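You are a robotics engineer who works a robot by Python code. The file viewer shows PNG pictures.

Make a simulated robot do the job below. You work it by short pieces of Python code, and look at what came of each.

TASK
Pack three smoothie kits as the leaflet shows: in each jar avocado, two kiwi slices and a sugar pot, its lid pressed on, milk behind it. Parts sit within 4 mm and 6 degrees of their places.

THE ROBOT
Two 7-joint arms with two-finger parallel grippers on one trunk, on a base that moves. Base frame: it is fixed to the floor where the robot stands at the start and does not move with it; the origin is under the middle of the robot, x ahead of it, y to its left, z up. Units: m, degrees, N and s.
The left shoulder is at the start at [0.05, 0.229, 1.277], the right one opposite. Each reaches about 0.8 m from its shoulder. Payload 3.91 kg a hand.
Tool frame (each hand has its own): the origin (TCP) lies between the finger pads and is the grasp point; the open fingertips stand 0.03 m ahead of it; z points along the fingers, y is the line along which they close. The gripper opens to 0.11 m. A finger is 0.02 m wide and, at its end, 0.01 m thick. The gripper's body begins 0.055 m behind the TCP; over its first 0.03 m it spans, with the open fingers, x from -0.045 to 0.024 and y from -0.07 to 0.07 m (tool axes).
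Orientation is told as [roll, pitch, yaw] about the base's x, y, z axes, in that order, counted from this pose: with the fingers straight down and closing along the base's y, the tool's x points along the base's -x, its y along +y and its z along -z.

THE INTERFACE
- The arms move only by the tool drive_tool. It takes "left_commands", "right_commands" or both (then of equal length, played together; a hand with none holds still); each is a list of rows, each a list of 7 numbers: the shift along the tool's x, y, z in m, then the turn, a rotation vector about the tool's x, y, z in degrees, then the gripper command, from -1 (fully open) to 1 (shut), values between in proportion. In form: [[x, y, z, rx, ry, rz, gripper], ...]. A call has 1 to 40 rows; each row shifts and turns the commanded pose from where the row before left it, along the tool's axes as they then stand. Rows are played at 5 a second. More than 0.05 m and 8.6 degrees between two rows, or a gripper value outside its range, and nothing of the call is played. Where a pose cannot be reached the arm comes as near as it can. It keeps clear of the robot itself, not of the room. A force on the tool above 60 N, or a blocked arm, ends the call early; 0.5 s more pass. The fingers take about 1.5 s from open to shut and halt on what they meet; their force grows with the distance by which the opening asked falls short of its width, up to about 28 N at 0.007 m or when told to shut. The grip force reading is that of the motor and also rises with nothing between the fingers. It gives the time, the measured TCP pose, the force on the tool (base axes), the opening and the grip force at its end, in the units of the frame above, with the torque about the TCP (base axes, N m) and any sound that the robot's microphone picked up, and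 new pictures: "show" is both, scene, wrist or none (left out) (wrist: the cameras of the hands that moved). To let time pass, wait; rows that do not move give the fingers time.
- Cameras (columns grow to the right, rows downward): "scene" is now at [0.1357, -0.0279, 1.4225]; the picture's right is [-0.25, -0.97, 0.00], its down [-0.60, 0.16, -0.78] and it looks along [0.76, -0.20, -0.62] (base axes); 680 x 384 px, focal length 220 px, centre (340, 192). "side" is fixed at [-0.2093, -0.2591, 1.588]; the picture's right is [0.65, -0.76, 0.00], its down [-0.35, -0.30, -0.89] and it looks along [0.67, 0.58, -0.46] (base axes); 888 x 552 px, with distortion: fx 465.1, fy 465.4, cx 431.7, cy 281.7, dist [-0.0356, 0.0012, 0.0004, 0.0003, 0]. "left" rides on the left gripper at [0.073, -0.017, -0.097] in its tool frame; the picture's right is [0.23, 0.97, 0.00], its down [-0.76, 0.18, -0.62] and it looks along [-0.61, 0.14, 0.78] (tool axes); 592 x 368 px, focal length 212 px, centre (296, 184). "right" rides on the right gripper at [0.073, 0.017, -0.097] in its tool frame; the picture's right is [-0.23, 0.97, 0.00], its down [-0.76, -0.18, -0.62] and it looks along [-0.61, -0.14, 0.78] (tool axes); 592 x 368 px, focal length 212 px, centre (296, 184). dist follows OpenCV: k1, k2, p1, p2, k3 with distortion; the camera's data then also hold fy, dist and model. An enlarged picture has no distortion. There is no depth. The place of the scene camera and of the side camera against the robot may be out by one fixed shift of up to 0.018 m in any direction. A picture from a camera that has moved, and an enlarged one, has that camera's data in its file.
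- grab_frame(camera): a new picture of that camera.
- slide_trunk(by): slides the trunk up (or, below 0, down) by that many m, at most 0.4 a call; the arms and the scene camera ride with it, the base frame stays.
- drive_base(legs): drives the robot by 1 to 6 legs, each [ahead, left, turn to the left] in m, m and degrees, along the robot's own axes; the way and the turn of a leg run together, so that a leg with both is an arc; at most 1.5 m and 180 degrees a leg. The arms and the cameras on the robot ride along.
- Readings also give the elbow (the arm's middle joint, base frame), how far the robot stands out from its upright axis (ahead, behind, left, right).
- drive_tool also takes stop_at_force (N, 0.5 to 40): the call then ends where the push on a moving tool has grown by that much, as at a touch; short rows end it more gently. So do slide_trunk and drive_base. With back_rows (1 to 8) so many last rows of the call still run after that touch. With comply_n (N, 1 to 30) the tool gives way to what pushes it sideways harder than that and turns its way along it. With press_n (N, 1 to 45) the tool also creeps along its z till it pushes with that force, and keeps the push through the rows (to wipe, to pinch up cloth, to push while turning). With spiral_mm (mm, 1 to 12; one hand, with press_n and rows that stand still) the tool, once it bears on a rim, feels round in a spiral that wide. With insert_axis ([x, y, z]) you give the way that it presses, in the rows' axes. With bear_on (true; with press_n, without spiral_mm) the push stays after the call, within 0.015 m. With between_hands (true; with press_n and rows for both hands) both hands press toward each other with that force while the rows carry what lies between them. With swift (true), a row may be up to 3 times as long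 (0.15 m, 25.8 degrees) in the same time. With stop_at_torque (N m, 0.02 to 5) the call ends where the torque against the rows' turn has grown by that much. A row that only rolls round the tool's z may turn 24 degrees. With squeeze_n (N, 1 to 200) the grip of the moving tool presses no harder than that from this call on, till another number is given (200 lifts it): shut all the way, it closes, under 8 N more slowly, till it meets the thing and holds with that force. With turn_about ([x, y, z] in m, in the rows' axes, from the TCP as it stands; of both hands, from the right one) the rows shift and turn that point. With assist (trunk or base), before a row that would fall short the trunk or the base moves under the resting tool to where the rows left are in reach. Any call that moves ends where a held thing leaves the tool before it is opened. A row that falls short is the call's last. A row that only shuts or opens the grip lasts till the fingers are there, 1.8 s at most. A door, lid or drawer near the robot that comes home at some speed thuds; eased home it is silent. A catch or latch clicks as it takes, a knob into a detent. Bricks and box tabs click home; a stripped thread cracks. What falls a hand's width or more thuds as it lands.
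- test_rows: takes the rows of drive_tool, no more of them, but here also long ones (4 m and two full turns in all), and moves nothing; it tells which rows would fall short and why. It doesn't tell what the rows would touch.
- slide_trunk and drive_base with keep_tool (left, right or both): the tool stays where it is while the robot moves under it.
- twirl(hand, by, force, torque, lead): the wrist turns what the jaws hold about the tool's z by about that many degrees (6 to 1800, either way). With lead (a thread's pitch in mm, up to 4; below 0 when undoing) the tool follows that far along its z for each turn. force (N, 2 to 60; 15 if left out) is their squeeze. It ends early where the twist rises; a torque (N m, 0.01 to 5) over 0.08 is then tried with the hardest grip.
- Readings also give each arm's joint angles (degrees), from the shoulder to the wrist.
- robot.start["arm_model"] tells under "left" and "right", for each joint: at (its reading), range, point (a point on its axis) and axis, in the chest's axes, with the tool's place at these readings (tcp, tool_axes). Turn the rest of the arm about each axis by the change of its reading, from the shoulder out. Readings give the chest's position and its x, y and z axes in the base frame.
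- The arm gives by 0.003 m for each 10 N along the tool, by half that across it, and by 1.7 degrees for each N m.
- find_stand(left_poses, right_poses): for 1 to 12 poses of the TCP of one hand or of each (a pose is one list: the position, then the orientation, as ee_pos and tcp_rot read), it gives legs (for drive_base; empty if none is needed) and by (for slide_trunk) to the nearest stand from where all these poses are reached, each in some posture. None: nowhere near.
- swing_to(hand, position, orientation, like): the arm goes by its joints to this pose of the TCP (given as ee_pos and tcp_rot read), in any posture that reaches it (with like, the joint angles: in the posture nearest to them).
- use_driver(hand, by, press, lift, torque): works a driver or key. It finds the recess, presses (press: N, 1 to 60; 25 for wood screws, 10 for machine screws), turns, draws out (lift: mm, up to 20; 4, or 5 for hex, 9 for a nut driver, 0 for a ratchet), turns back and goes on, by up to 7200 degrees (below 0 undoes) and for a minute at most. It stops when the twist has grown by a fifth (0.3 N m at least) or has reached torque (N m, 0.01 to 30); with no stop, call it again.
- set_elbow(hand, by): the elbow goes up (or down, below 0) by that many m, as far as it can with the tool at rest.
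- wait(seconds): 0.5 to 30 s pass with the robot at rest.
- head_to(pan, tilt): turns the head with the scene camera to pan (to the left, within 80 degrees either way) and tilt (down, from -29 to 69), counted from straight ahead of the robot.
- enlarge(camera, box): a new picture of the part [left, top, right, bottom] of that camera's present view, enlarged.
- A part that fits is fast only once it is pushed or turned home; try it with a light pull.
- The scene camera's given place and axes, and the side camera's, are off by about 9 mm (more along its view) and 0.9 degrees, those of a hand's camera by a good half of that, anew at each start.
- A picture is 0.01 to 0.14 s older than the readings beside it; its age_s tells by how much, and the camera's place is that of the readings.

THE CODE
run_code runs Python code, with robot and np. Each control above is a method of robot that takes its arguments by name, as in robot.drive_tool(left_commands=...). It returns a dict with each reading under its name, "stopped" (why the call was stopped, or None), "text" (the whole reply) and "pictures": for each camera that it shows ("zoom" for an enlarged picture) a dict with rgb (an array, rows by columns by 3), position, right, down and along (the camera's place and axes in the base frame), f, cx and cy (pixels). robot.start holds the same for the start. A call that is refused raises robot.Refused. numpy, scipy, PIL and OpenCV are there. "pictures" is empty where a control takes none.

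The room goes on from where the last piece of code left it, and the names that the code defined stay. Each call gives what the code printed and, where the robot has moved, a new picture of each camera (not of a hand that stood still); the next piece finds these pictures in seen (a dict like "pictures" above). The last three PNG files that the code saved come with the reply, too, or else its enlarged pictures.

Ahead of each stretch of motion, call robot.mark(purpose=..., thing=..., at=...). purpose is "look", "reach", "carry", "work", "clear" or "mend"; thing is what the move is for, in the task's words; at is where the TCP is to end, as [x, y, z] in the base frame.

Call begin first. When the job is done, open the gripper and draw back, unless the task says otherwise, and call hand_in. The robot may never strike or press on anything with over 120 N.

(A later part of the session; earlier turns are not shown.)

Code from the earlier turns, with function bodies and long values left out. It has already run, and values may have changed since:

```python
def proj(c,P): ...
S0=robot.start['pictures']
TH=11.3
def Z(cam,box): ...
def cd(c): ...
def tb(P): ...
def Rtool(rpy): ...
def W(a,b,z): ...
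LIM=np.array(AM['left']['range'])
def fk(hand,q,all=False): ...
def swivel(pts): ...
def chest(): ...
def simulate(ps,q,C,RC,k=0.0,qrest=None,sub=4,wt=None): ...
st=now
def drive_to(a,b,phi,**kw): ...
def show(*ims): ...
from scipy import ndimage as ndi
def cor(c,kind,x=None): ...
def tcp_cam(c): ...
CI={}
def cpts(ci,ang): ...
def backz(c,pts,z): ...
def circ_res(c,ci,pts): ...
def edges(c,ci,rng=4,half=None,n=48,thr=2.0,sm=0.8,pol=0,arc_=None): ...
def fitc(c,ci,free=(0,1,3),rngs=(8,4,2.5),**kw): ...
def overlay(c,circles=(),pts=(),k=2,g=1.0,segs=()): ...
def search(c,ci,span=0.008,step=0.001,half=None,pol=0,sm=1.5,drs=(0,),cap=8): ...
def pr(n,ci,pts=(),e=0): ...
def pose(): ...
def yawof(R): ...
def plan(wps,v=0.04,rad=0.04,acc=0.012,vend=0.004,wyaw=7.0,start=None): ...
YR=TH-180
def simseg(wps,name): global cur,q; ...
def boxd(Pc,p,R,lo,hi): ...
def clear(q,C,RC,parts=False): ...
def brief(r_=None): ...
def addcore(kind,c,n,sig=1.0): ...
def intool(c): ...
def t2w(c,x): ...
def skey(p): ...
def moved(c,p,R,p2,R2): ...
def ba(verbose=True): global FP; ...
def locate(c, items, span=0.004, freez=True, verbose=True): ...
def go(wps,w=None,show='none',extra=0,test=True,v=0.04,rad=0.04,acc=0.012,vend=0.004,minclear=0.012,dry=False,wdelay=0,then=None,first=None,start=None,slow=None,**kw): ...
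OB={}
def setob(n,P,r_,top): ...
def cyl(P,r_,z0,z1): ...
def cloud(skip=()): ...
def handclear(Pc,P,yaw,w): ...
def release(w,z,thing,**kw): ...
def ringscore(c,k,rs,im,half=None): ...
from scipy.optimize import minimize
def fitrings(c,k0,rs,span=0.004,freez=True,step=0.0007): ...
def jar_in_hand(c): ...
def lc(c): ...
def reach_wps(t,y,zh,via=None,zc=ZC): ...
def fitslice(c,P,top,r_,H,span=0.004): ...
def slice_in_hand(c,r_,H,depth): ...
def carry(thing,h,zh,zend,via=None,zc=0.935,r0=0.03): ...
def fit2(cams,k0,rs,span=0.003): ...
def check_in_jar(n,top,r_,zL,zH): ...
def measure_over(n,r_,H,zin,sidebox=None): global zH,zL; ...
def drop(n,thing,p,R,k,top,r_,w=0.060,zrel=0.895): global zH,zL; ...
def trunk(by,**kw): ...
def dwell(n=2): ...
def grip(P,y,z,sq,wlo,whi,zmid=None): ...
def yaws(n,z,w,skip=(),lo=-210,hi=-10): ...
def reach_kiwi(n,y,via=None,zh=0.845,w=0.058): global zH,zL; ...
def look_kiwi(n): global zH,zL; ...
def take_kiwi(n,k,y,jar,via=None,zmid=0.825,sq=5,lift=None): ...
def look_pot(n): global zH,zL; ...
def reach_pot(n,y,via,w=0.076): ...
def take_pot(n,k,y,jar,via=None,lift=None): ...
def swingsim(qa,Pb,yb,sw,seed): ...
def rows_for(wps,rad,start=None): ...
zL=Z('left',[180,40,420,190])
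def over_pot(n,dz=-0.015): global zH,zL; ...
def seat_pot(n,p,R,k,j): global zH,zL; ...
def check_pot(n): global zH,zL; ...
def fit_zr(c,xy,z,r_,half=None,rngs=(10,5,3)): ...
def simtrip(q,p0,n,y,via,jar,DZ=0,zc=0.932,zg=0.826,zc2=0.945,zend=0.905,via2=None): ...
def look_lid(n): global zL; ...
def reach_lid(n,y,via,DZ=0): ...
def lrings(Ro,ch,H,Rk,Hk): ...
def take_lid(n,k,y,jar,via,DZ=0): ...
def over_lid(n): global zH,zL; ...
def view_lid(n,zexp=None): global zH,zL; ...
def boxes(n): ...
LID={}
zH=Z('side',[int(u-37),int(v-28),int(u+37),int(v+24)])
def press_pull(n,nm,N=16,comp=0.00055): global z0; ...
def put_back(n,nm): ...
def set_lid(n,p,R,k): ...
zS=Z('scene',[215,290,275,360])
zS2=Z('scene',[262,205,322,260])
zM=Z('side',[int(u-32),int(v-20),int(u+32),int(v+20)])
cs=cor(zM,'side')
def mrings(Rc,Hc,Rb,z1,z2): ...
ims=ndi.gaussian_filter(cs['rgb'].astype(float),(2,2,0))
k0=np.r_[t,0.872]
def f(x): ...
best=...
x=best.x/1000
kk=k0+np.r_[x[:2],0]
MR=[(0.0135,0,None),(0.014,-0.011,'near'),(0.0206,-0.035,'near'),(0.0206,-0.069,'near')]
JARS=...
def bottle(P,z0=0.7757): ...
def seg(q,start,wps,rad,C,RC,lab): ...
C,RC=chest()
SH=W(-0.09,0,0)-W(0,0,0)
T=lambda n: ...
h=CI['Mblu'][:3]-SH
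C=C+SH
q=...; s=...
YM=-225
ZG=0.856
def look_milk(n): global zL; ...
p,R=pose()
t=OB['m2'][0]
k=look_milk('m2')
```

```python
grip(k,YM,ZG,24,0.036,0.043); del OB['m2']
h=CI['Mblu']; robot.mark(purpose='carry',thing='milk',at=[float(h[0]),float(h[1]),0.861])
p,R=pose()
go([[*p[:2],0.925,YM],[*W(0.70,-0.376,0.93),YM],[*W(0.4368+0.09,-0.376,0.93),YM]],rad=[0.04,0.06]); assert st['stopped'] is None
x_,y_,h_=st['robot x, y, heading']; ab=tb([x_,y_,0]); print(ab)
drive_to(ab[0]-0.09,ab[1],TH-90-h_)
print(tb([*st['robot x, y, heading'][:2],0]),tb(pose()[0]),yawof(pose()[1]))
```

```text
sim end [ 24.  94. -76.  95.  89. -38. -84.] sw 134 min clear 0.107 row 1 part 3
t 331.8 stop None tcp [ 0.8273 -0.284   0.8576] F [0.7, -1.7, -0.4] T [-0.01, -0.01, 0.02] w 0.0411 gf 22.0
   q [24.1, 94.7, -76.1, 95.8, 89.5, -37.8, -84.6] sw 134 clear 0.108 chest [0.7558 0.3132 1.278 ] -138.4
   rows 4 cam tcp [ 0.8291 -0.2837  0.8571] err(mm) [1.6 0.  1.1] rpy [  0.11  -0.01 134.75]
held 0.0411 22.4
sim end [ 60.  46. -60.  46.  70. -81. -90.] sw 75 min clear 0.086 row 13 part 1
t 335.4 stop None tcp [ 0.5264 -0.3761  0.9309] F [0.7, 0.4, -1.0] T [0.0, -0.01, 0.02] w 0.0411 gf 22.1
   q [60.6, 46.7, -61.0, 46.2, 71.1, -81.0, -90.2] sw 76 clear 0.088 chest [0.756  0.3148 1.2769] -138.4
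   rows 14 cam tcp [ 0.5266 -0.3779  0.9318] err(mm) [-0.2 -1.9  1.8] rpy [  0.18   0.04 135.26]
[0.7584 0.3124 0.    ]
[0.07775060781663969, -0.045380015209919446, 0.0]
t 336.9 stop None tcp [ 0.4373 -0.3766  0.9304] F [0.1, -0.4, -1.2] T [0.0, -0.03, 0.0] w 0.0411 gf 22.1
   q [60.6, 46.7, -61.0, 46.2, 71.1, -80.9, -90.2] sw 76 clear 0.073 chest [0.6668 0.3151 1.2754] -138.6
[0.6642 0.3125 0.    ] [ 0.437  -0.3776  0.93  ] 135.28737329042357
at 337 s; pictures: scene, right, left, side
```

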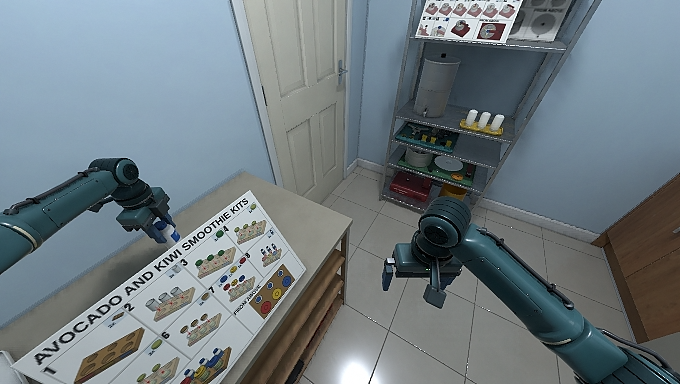

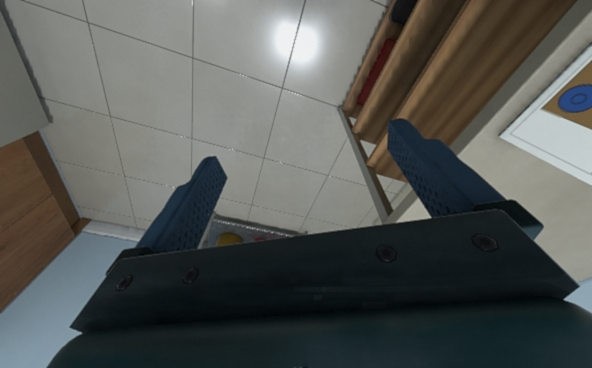

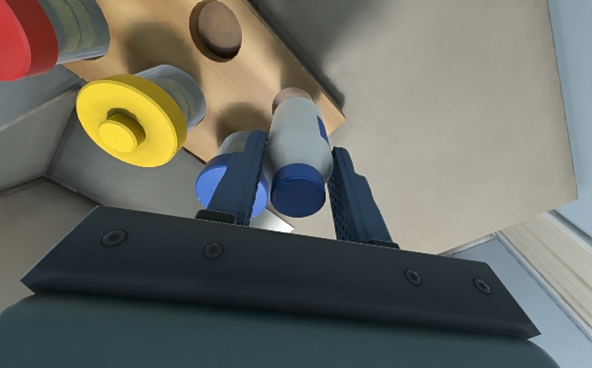

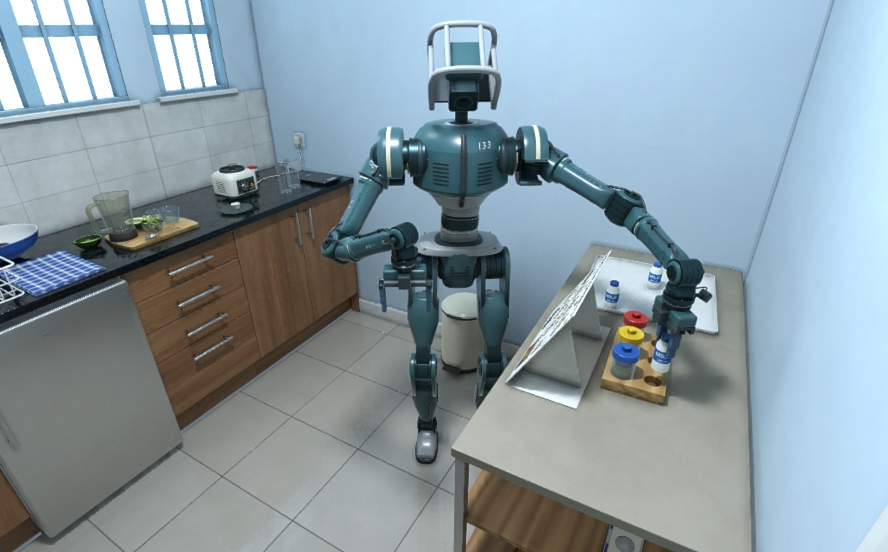

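```python
MR=[(0.0135,0,None),(0.014,-0.011,'near'),(0.021,-0.035,'near'),(0.021,-0.069,'near')]
def silfit(cams,k0,z1,z2,R_=0.021):
    # side silhouette lines of the bottle body between heights z1..z2 -> xy
    ims=[ndi.gaussian_filter(c['rgb'].astype(float),(1,1,0)) for c in cams]
    def sc(x):
        s=0
        for c,im in zip(cams,ims):
            P=np.array(k0[:2])+x/1000; d=np.array(c['position'][:2])-P; D=np.linalg.norm(d); a0=np.arctan2(d[1],d[0]); da=np.arccos(R_/D)
            for sg in (1,-1):
                e=P+R_*np.array([np.cos(a0+sg*da),np.sin(a0+sg*da)]); zs=np.linspace(z1,z2,20); a=proj(c,np.c_[np.tile(e,(20,1)),zs]); t_=a[-1]-a[0]; t_/=np.linalg.norm(t_); nr=np.array([t_[1],-t_[0]])
                smp=lambda q:np.stack([ndi.map_coordinates(im[...,j],[q[:,1]-.5,q[:,0]-.5],order=1,mode='nearest') for j in range(3)],1)
                s+=np.sqrt(np.clip(np.linalg.norm(smp(a+nr)-smp(a-nr),axis=1)/2,0,15)).sum()
        return -s
    G=np.arange(-3,3.1,0.5); c_=sorted((sc(np.array([a,b])),a,b) for a in G for b in G)[0]
    s=minimize(sc,np.array(c_[1:]),method='Nelder-Mead',options=dict(initial_simplex=np.vstack([c_[1:],np.array(c_[1:])+0.3*np.eye(2)]),xatol=0.02,fatol=0.01))
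    return np.array(k0[:2])+s.x/1000
def over_milk(n,refs):
    global zL,zH,zW
    p0,R0=pose(); u,v=proj(cor(S0['side'],'side'),[*CI[n][:2],(p0[2]+0.79)/2-0.01]); zH=Z('side',[int(u-56),int(v-35),int(u+56),int(v+35)])
    zW=Z('left',[60,0,400,211]); zL=Z('left',[170,60,430,250])
    p,R=locate(zW,refs)
    cl=moved(cor(zL,'left'),*tcp_cam(zL),p,R); cs=cor(zH,'side')
    k=fit2([cl,cs],p+[0,0,0.0155],MR,0.0015); print('cap top',tb(k),'in hand',((tb(k)-tb(p))*1000).round(1))
    zb=k[2]-0.0963; f=silfit([cl,cs],k,zb+0.004,zb+0.022); print('foot',tb([*f,zb]),'from cap',((tb([*f,0])-tb(k))*1000).round(1)[:2],'from hole',((tb([*f,zb])-tb(CI[n][:3]))*1000).round(1))
    cir=[[k[0],k[1],k[2]+z,r_] for r_,z,_ in MR[:2]]+[[*f,zb+0.002,0.021],CI[n]]
    show(overlay(cl,cir,g=0.8),overlay(cs,cir,k=1.5)); return p,R,k,np.r_[f,zb]
p,R,k,f=over_milk('Mblu',[(CI['Myel'],dict(pol=1))])
```

```text
seen [-1.1 -0.8  0. ] 41 0.13
   tcp [ 0.4381 -0.3768  0.93  ] shift [1.1 0.8 0. ]
cap top [ 0.4376 -0.3761  0.9453] in hand [-0.5  0.7 15.3]
foot [ 0.4375 -0.3761  0.849 ] from cap [-0.1  0. ] from hole [ 0.7 -6.6 46.6]
at 337 s; pictures: v137_120084.png, v137_333161.png
```

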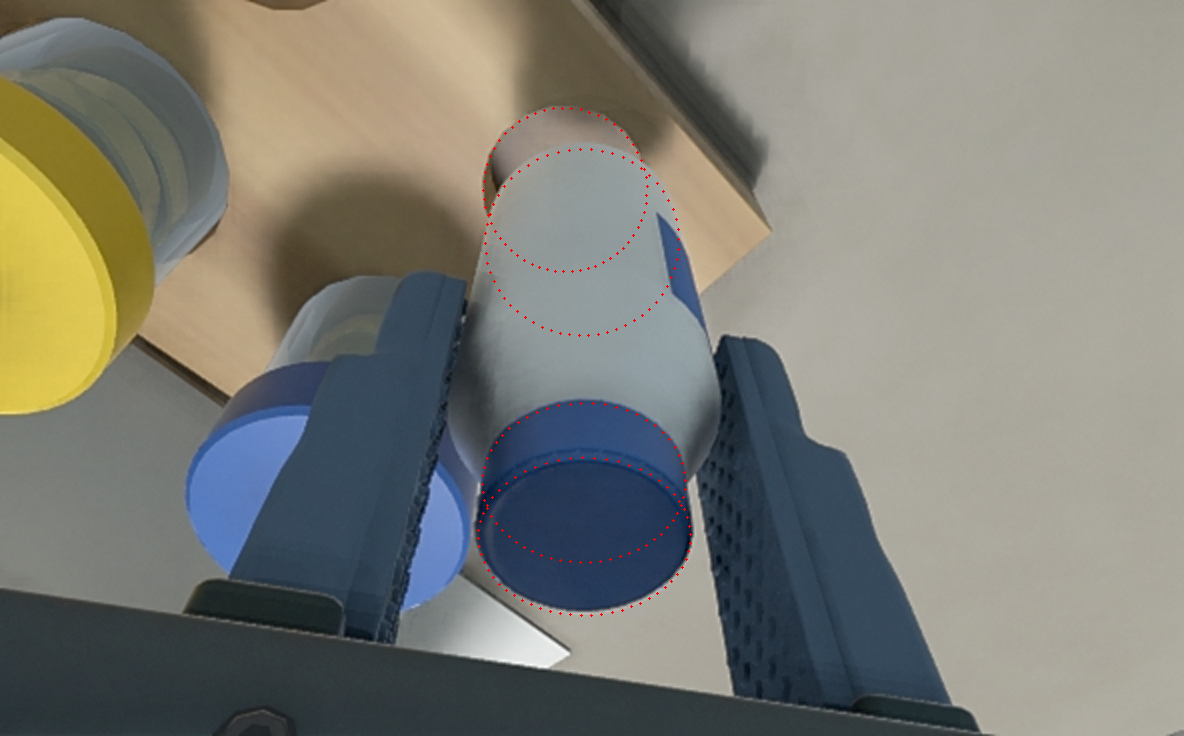

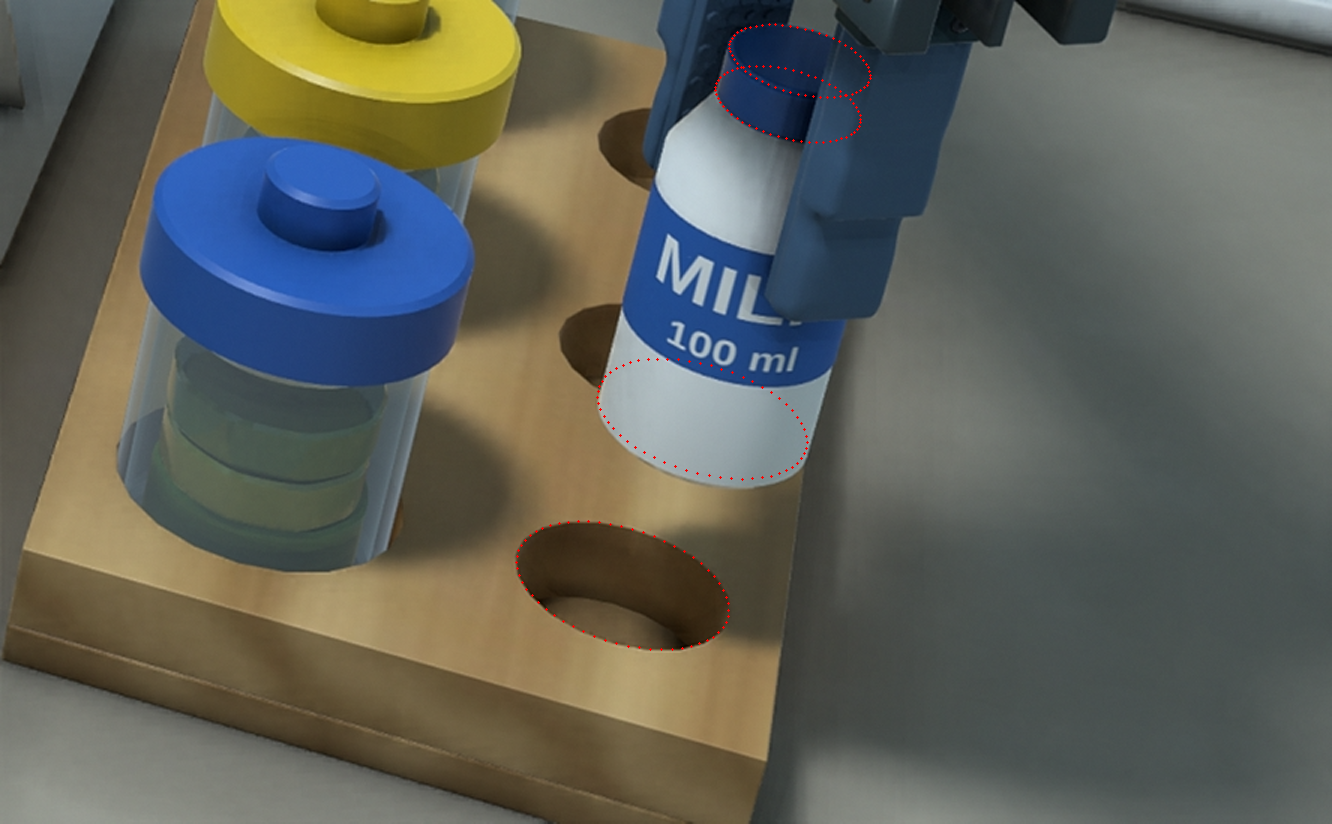

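```python
def tgt_for(n,p,R,f,zf):
    off=Rtool([0,0,YM])@(R.T@(f-p)); return np.r_[CI[n][:2],zf]-off
T_=tgt_for('Mblu',p,R,f,0.8024+0.009)
go([[*T_[:2],p[2]-0.02,YM],[*T_,YM]],start=(p,R),rad=0.01,v=0.014); assert st['stopped'] is None
p,R,k,f=over_milk('Mblu',[(CI['Myel'],dict(pol=1))])
```

```text
sim end [ 58.  44. -61.  41.  71. -77. -92.] sw 77 min clear 0.057 row 3 part 1
t 337.9 stop None tcp [ 0.4334 -0.37    0.8919] F [-0.5, -0.7, -1.2] T [0.0, -0.01, -0.02] w 0.0411 gf 22.4
   q [57.7, 43.6, -61.0, 42.0, 70.5, -76.7, -91.9] sw 77 clear 0.056 chest [0.6667 0.3151 1.2754] -138.6
   rows 4 cam tcp [ 0.4342 -0.3701  0.8933] err(mm) [-2.9  0.3  0.9] rpy [  0.22   0.08 134.87]
   seen [-2.1  0.4  0. ] 34 0.26
   tcp [ 0.4364 -0.3702  0.8926] shift [ 2.2 -0.1 -0.7]
cap top [ 0.4358 -0.3693  0.9076] in hand [-0.6  0.9 15. ]
foot [ 0.4372 -0.3702  0.8113] from cap [ 1.4 -0.9] from hole [ 0.4 -0.7  8.9]
at 338 s; pictures: scene, left, side, v138_245516.png, v138_840478.png
```

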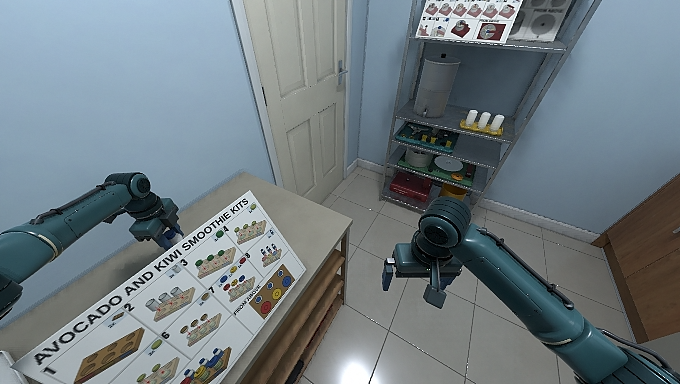

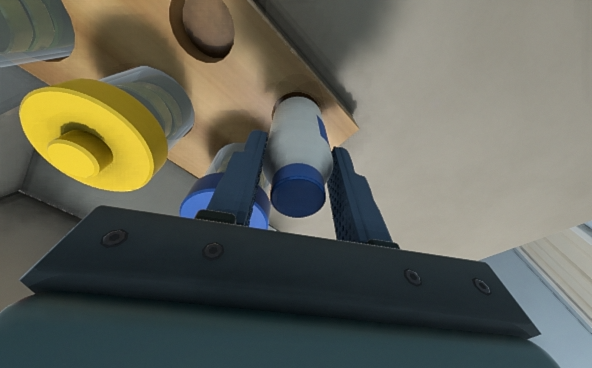

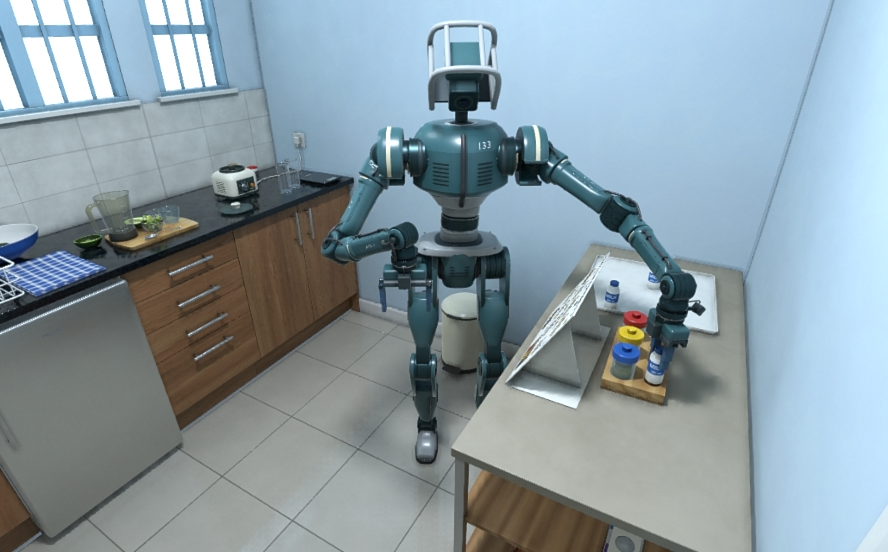

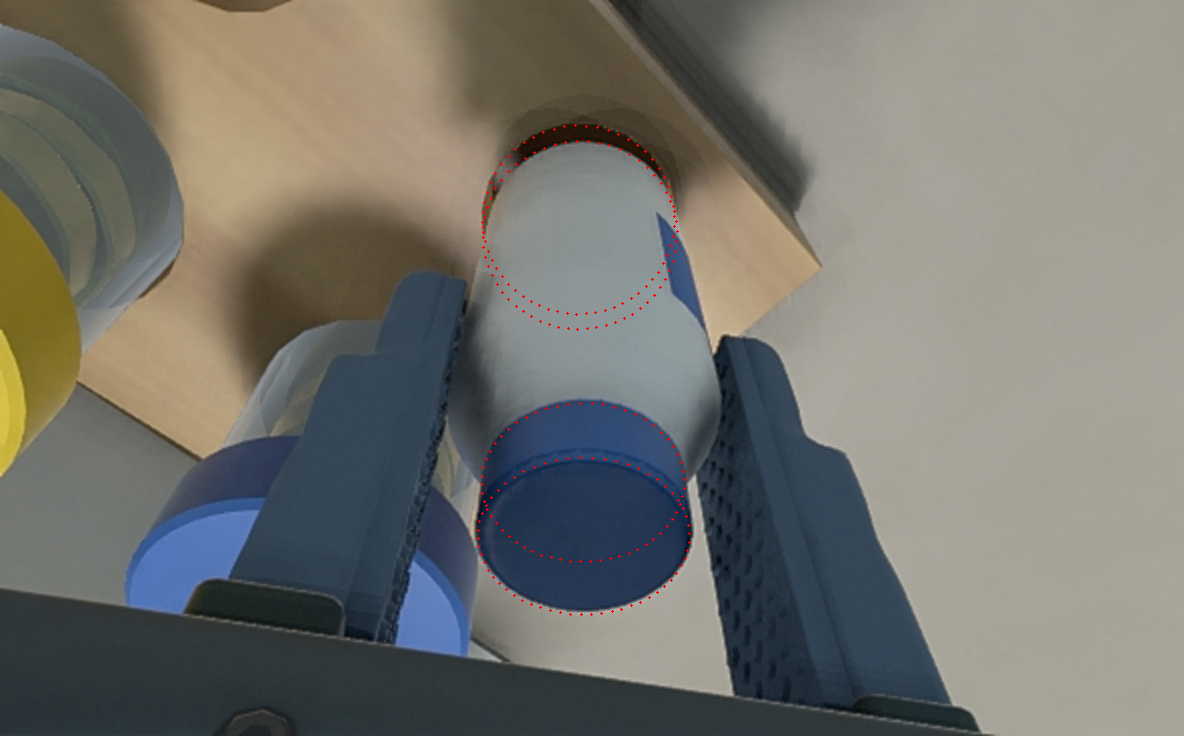

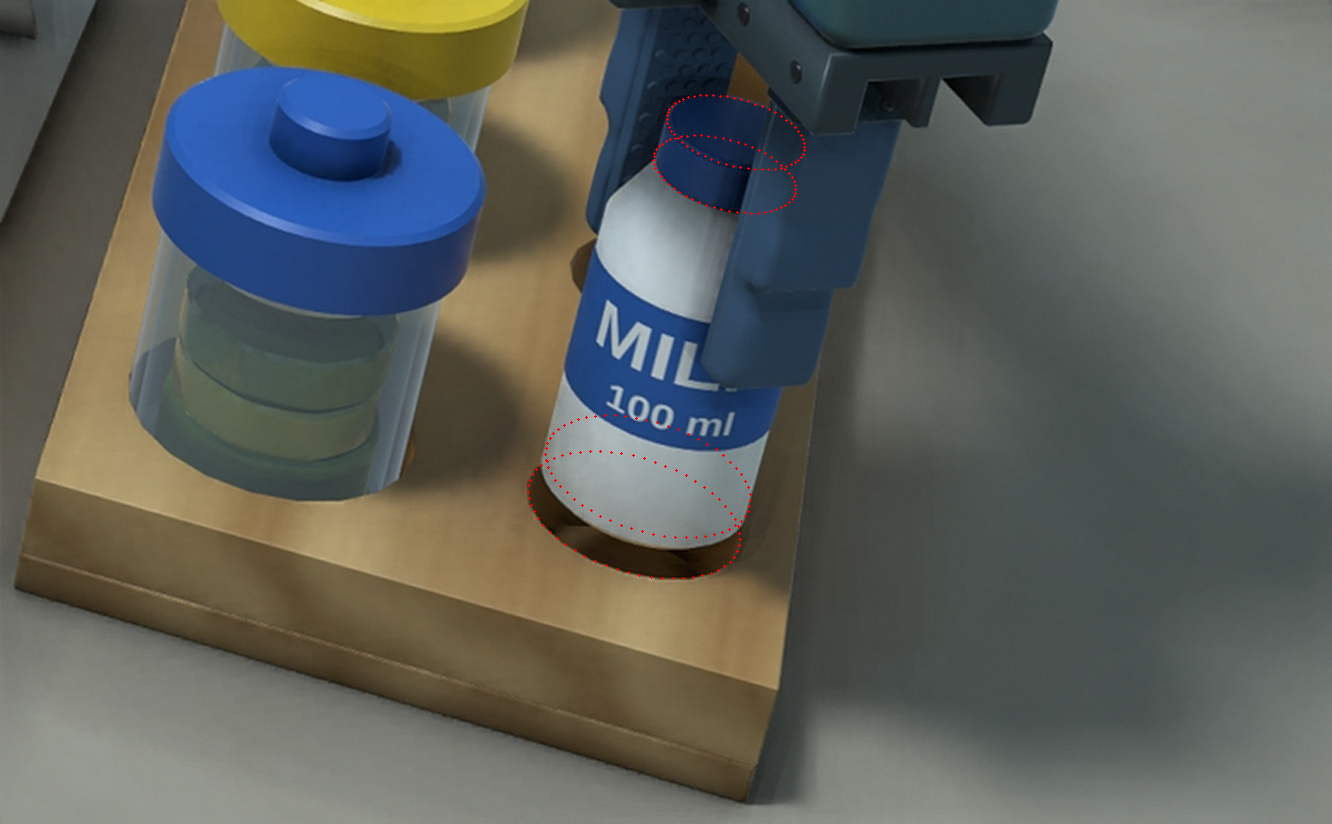

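```python
FIN=Rtool([0,0,YM]).T@np.r_[(W(0.0001,0.00035,0)-W(0,0,0))[:2],-0.0813]
def seat_milk(n,p,R,f):
    global zH,zW
    T_=tgt_for(n,p,R,f,0.780)
    go([[*T_[:2],p[2]-0.004,YM]],start=(p,R),v=0.004,acc=0.004,vend=0.004,slow=(T_[2]-0.001,0.0035),stop_at_force=4)
    return view_milk(n)
def view_milk(n):
    global zH,zL
    u,v=proj(cor(S0['side'],'side'),[*CI[n][:2],0.835]); zH=Z('side',[int(u-56),int(v-35),int(u+56),int(v+35)]); zL=Z('left',[170,60,430,250]); cs=cor(zH,'side'); p,R=tcp_cam(zL)
    k=fit2([cor(zL,'left'),cs],p+[0,0,0.0155],MR,0.0015); print('cap top',tb(k),'from hole',((tb(k)-tb(CI[n][:3]))*1000).round(1))
    show(overlay(cs,[[k[0],k[1],k[2]+z,r_] for r_,z,_ in MR[:2]]+[CI[n]],k=1.5)); return k
k=seat_milk('Mblu',p,R,p+R@FIN)
```

```text
sim end [ 57.  39. -61.  33.  71. -73. -96.] sw 76 min clear 0.045 row 10 part 1
t 340.8 stop stopped in row 11 (left hand): the force on the tool changed by as much as was asked; the commanded pose now lies on the row's line, as far along as the tool got tcp [ 0.4364 -0.3691  0.8658] F [0.6, -0.3, 0.1] T [-0.04, 0.0, -0.03] w 0.0411 gf 22.0
   q [56.8, 39.8, -60.7, 34.6, 70.1, -73.6, -95.3] sw 76 clear 0.046 chest [0.6667 0.3152 1.2754] -138.6
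   >> stopped in row 11 (left hand): the force on the tool changed by as much as was asked; the commanded pose now lies on the row's line, as far along as the tool got
   rows 11 cam tcp [ 0.4367 -0.3699  0.865 ] err(mm) [0.  0.  4.7] rpy [ -0.34   0.06 134.81]
cap top [ 0.4368 -0.3698  0.8804] from hole [ 0.  -0.3 78. ]
at 341 s; pictures: scene, left, side, v139_235116.png
```

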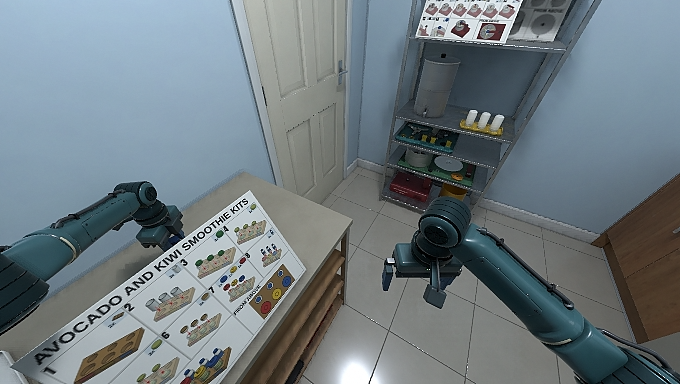

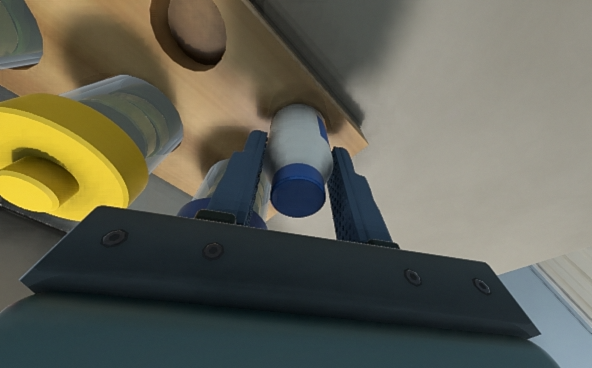

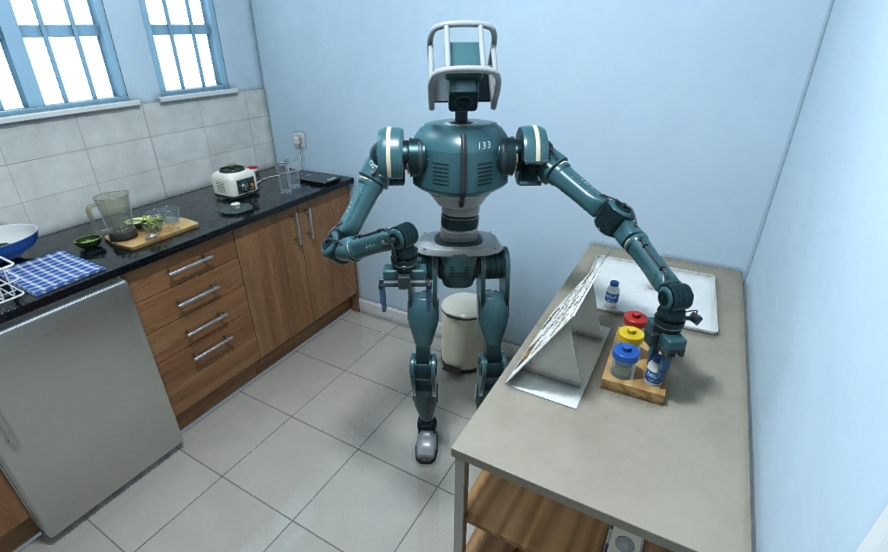

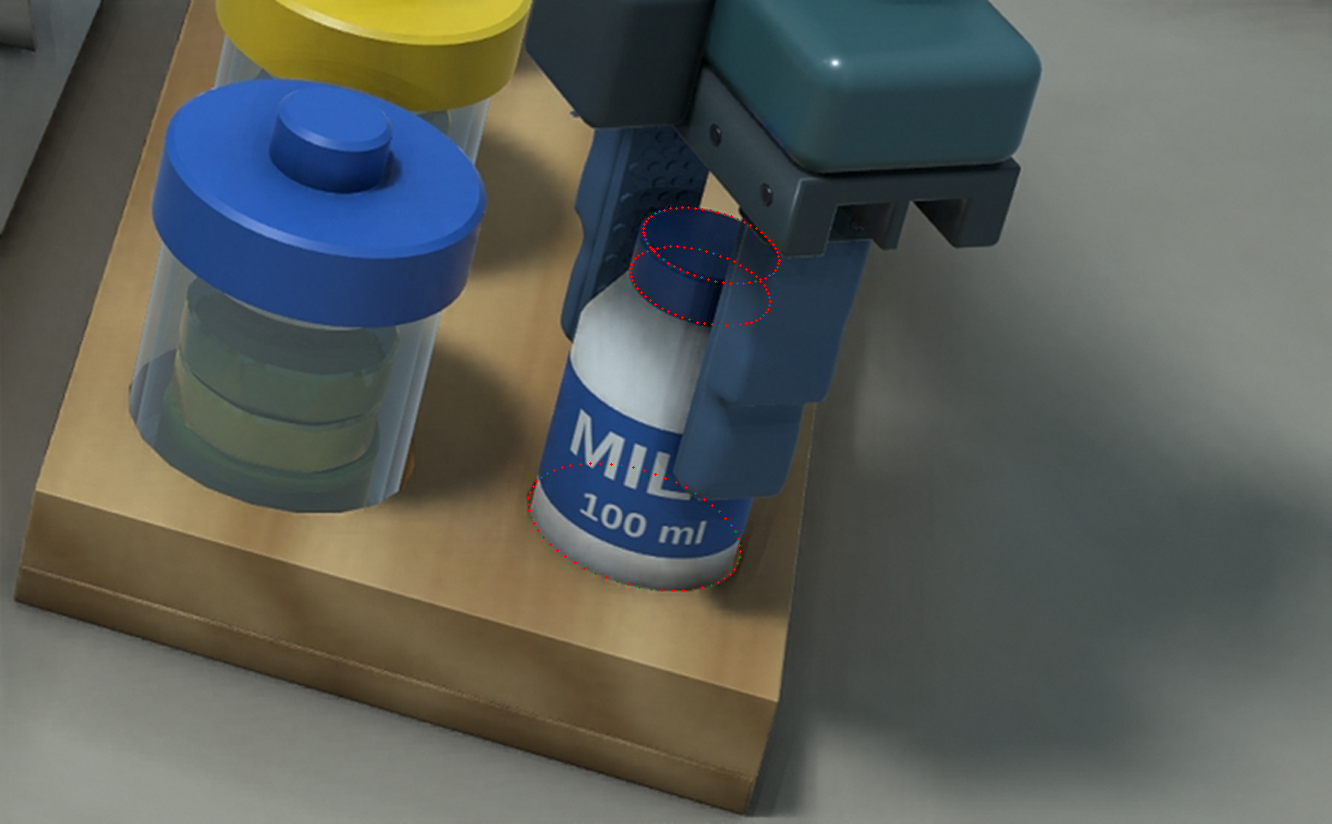

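```python
release(0.060,0.94,'milk'); MILK={}
MILK['Mblu']=view_milk('Mblu')
p,R=pose(); t=OB['m1'][0]
robot.mark(purpose='reach',thing='milk',at=[*map(float,t),ZG])
go([[*p[:2],0.94,YM],[*W(0.74,-0.335,0.94),YM],[*t,0.94,YM],[*t,0.905,YM],[*t,ZG+0.012,YM]],rad=[0.02,0.09,0.025,0.005]); assert st['stopped'] is None
k=look_milk('m1')
```

```text
released 0.06 [-0.3, 0.5, -0.4] None []
cap top [ 0.4375 -0.3692  0.88  ] from hole [ 0.7  0.3 77.6]
sim end [ 22. 107. -93. 114.  70. -20. -66.] sw 156 min clear 0.050 row 0 part 1
t 345.4 stop None tcp [ 0.8192 -0.1876  0.8677] F [0.3, -0.1, 0.3] T [-0.01, 0.0, -0.02] w 0.06 gf 0.1
   q [21.2, 107.2, -92.7, 114.7, 67.9, -20.0, -63.6] sw 157 clear 0.073 chest [0.6656 0.3148 1.2747] -138.6
   rows 19 cam tcp [ 0.8201 -0.1887  0.8664] err(mm) [-1.4  2.4 -1.6] rpy [  0.07  -0.18 135.41]
milk [ 0.8207 -0.1923  0.872 ] in tool [ 3.3  1.6 -5.6]
at 345 s; pictures: scene, left, side, v140_535887.png, v141_35553.png
```

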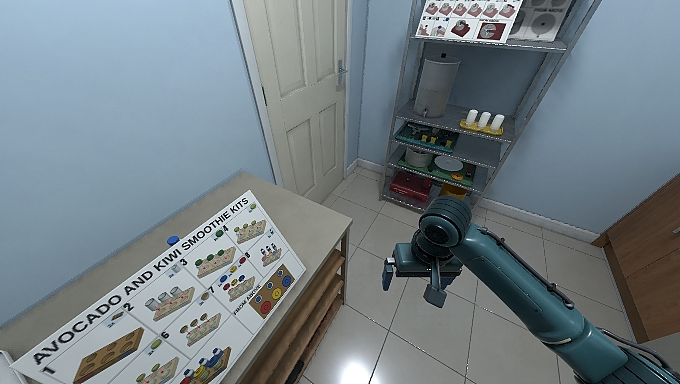

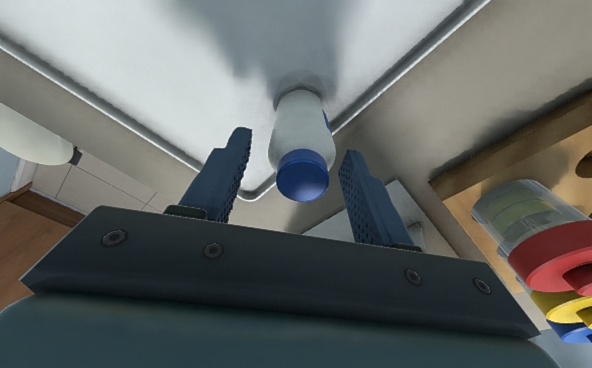

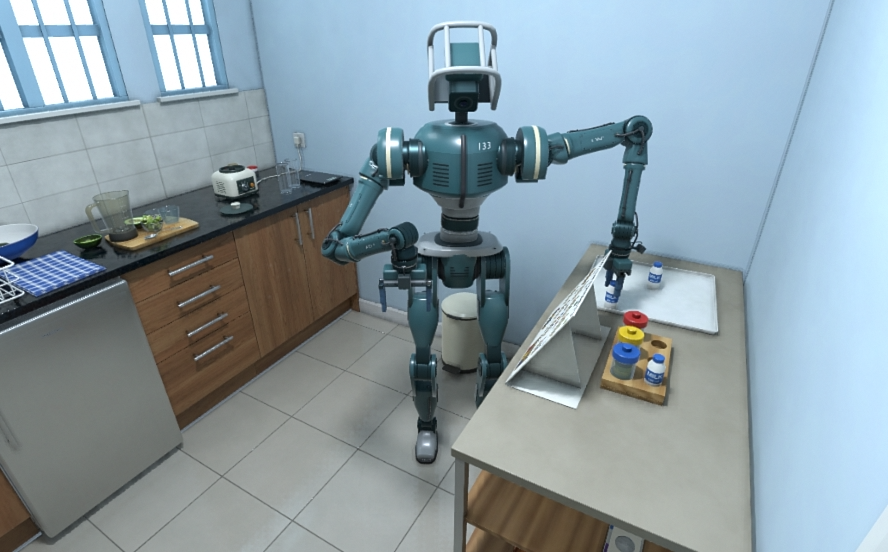

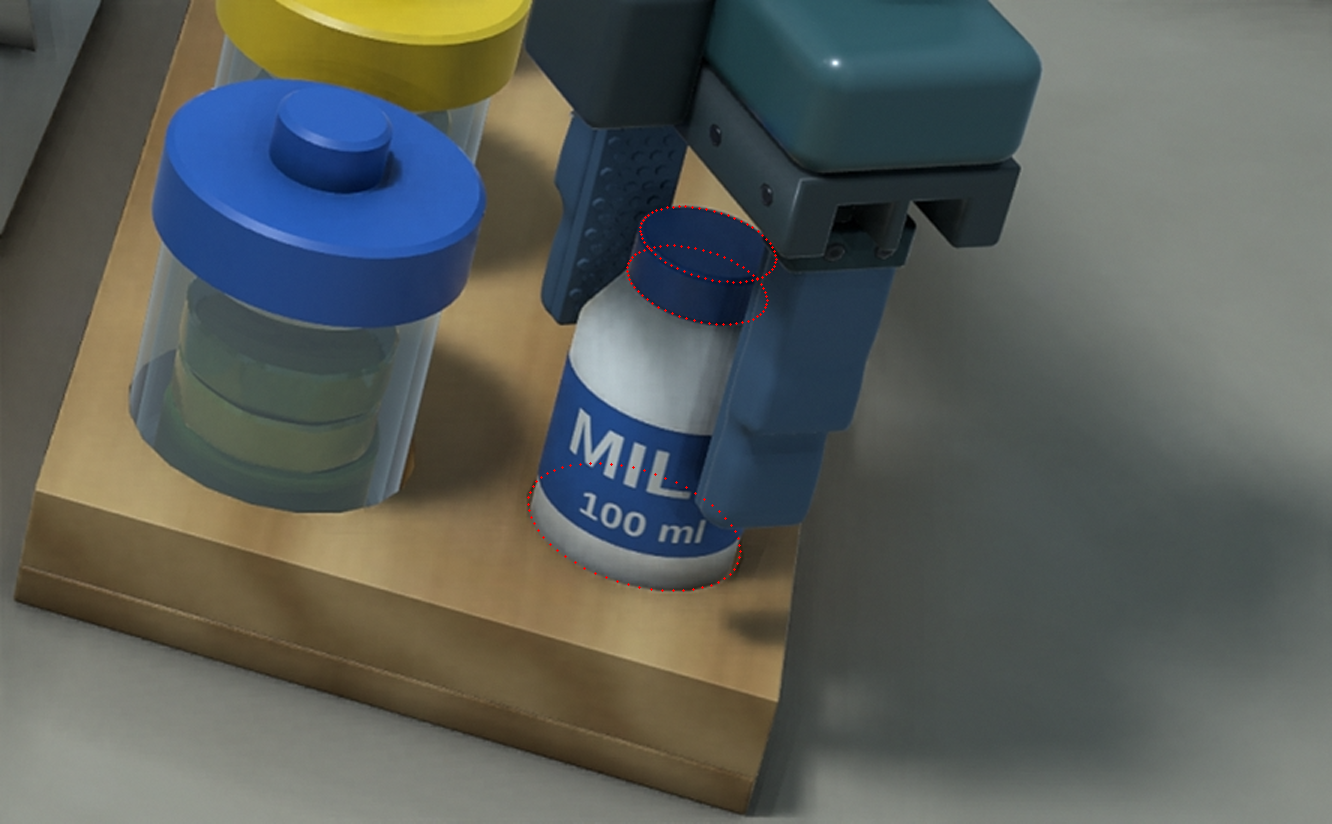

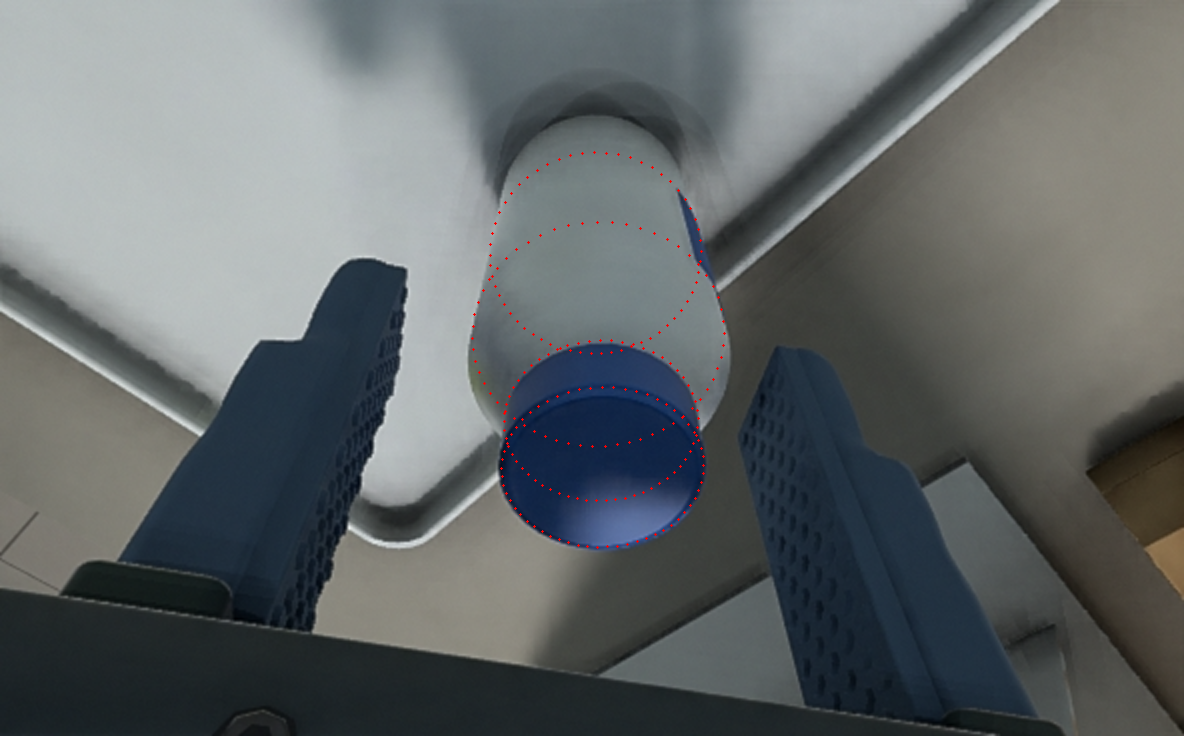

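```python
def take_milk(n,k,y,hn,via):
    grip(k,y,ZG,24,0.036,0.043); del OB[n]
    h=CI[hn]; robot.mark(purpose='carry',thing='milk',at=[float(h[0]),float(h[1]),0.865])
    p,R=pose()
    go([[*p[:2],0.925,y]]+[[*W(a,b,0.925),yy] for a,b,yy in via]+[[*h[:2],0.925,YM],[*h[:2],0.8945,YM]],rad=[0.04]+[0.07]*len(via)+[0.025]); assert st['stopped'] is None
take_milk('m1',k,YM,'Myel',[(0.75,-0.372,YM)])
p,R,k,f=over_milk('Myel',[(CI['Mred'],dict(pol=1))])
```

```text
sim end [ 21. 105. -93. 112.  69. -19. -65.] sw 157 min clear 0.079 row 0 part 5
t 347.3 stop None tcp [ 0.8207 -0.1928  0.8561] F [-0.4, 0.2, 0.8] T [0.03, 0.02, 0.04] w 0.0411 gf 21.8
   q [20.7, 105.3, -92.7, 112.4, 68.3, -19.3, -64.5] sw 157 clear 0.080 chest [0.6656 0.3149 1.2747] -138.6
   rows 4 cam tcp [ 0.8212 -0.1927  0.8562] err(mm) [ 0.5 -0.4  0.2] rpy [  0.18  -0.02 134.84]
held 0.0411 21.5
sim end [ 45.  62. -57.  64.  75. -75. -88.] sw 86 min clear 0.066 row 2 part 5
t 351.4 stop None tcp [ 0.5274 -0.3665  0.8942] F [-0.8, 0.4, -1.3] T [0.0, 0.01, 0.02] w 0.0411 gf 21.6
   q [47.4, 61.6, -60.5, 63.4, 76.8, -73.9, -88.0] sw 88 clear 0.087 chest [0.6655 0.3145 1.2759] -138.6
   rows 16 cam tcp [ 0.5292 -0.3668  0.8924] err(mm) [ 0.4  0.2 -2.1] rpy [ -0.45  -0.05 134.87]
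   seen [-0.6  0.7  0. ] 34 0.25
   tcp [ 0.5297 -0.3677  0.893 ] shift [ 0.5 -0.9  0.6]
cap top [ 0.5292 -0.3668  0.9093] in hand [-0.5  0.9 16.3]
foot [ 0.5292 -0.3657  0.813 ] from cap [0.  1.1] from hole [ 0.4  1.3 10.6]
at 351 s; pictures: scene, left, side, v144_112200.png, v144_536207.png
```

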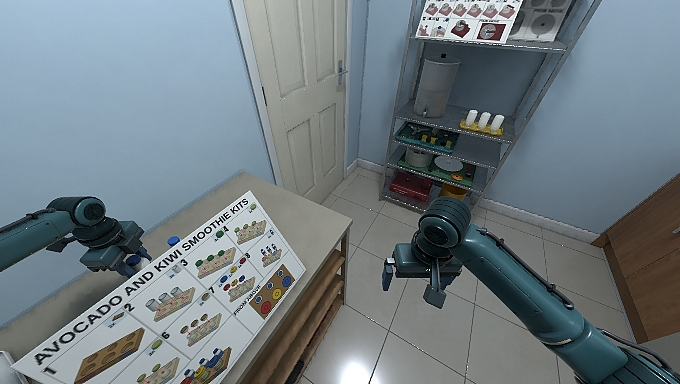

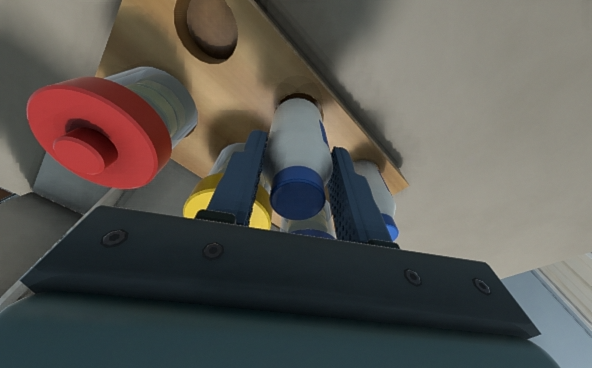

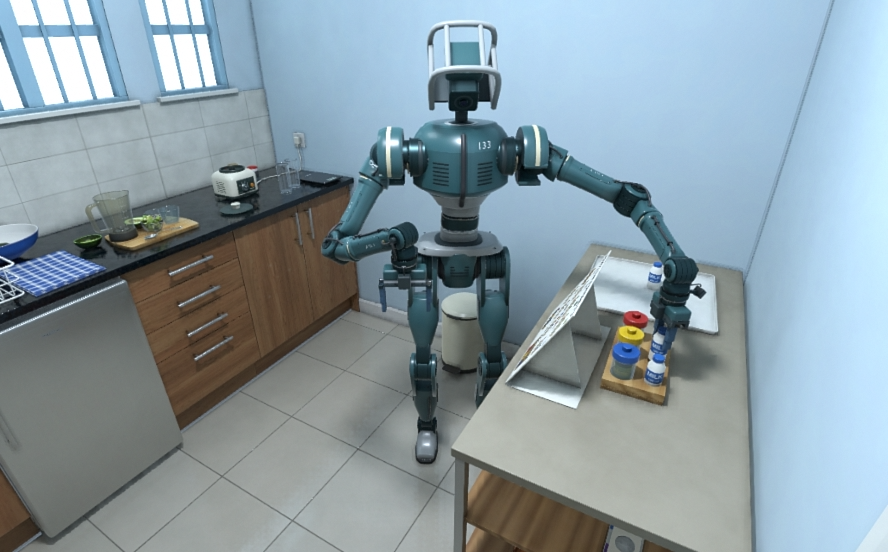

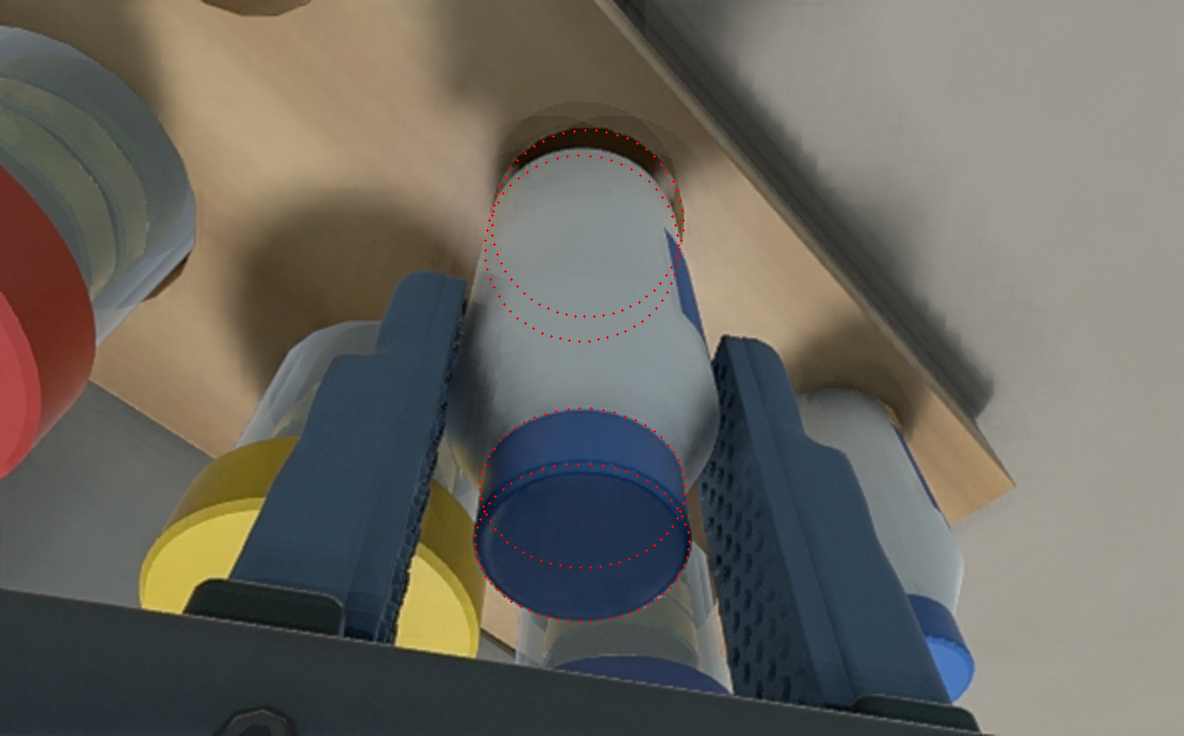

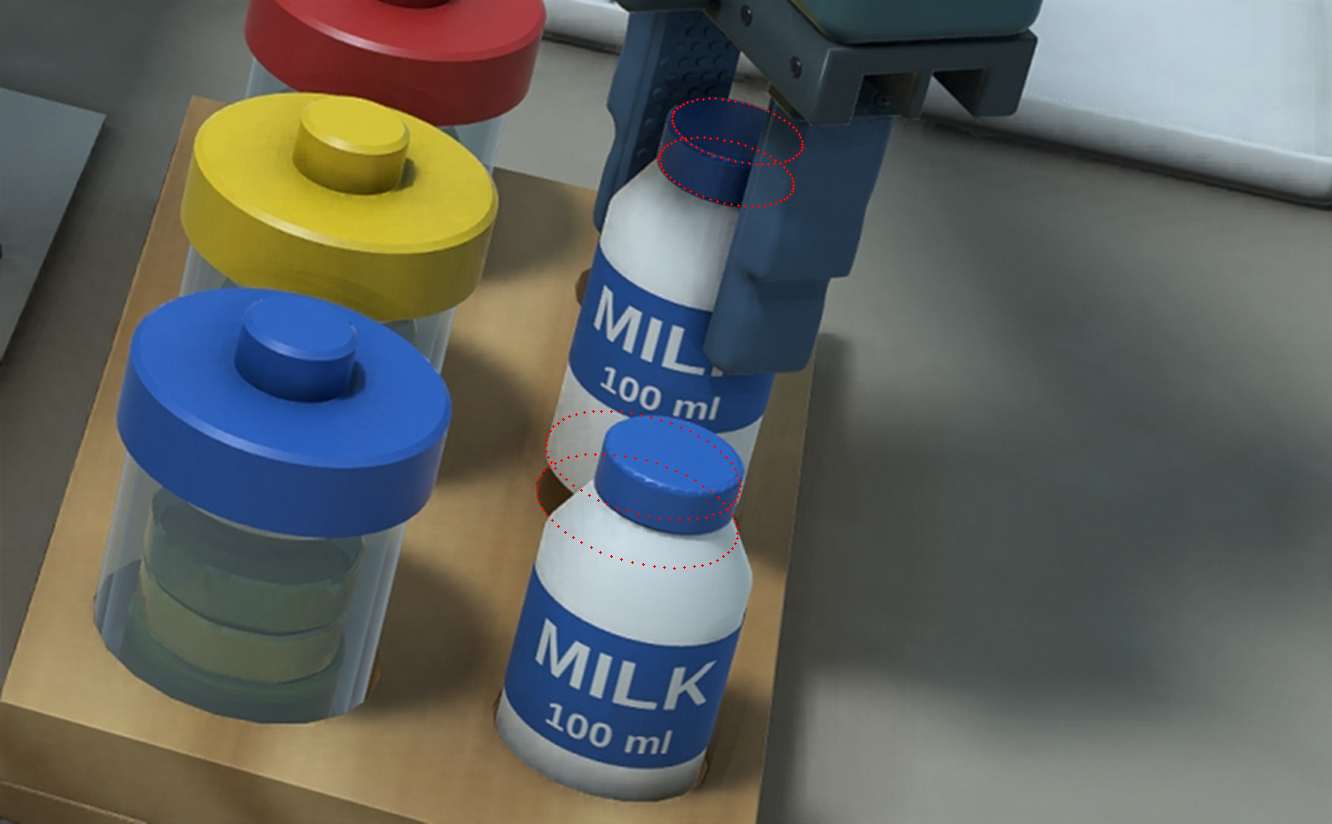

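```python
ff=np.r_[0.8*k[:2]+0.2*f[:2],k[2]-0.098]
k=seat_milk('Myel',p,R,ff)
```

```text
sim end [ 45.  59. -61.  58.  77. -70. -90.] sw 89 min clear 0.070 row 10 part 2
t 353.9 stop None tcp [ 0.5266 -0.3665  0.8642] F [0.0, 0.1, 2.6] T [0.04, -0.02, -0.04] w 0.0411 gf 21.1
   q [45.3, 58.7, -60.6, 59.0, 76.3, -70.1, -89.8] sw 88 clear 0.070 chest [0.6657 0.315  1.276 ] -138.6
   rows 11 cam tcp [ 0.5266 -0.3667  0.8653] err(mm) [-3.2  1.   4.6] rpy [  0.17   0.05 134.86]
cap top [ 0.5262 -0.366   0.8813] from hole [-2.6  1.  78.9]
at 354 s; pictures: scene, left, side, v145_245088.png
```

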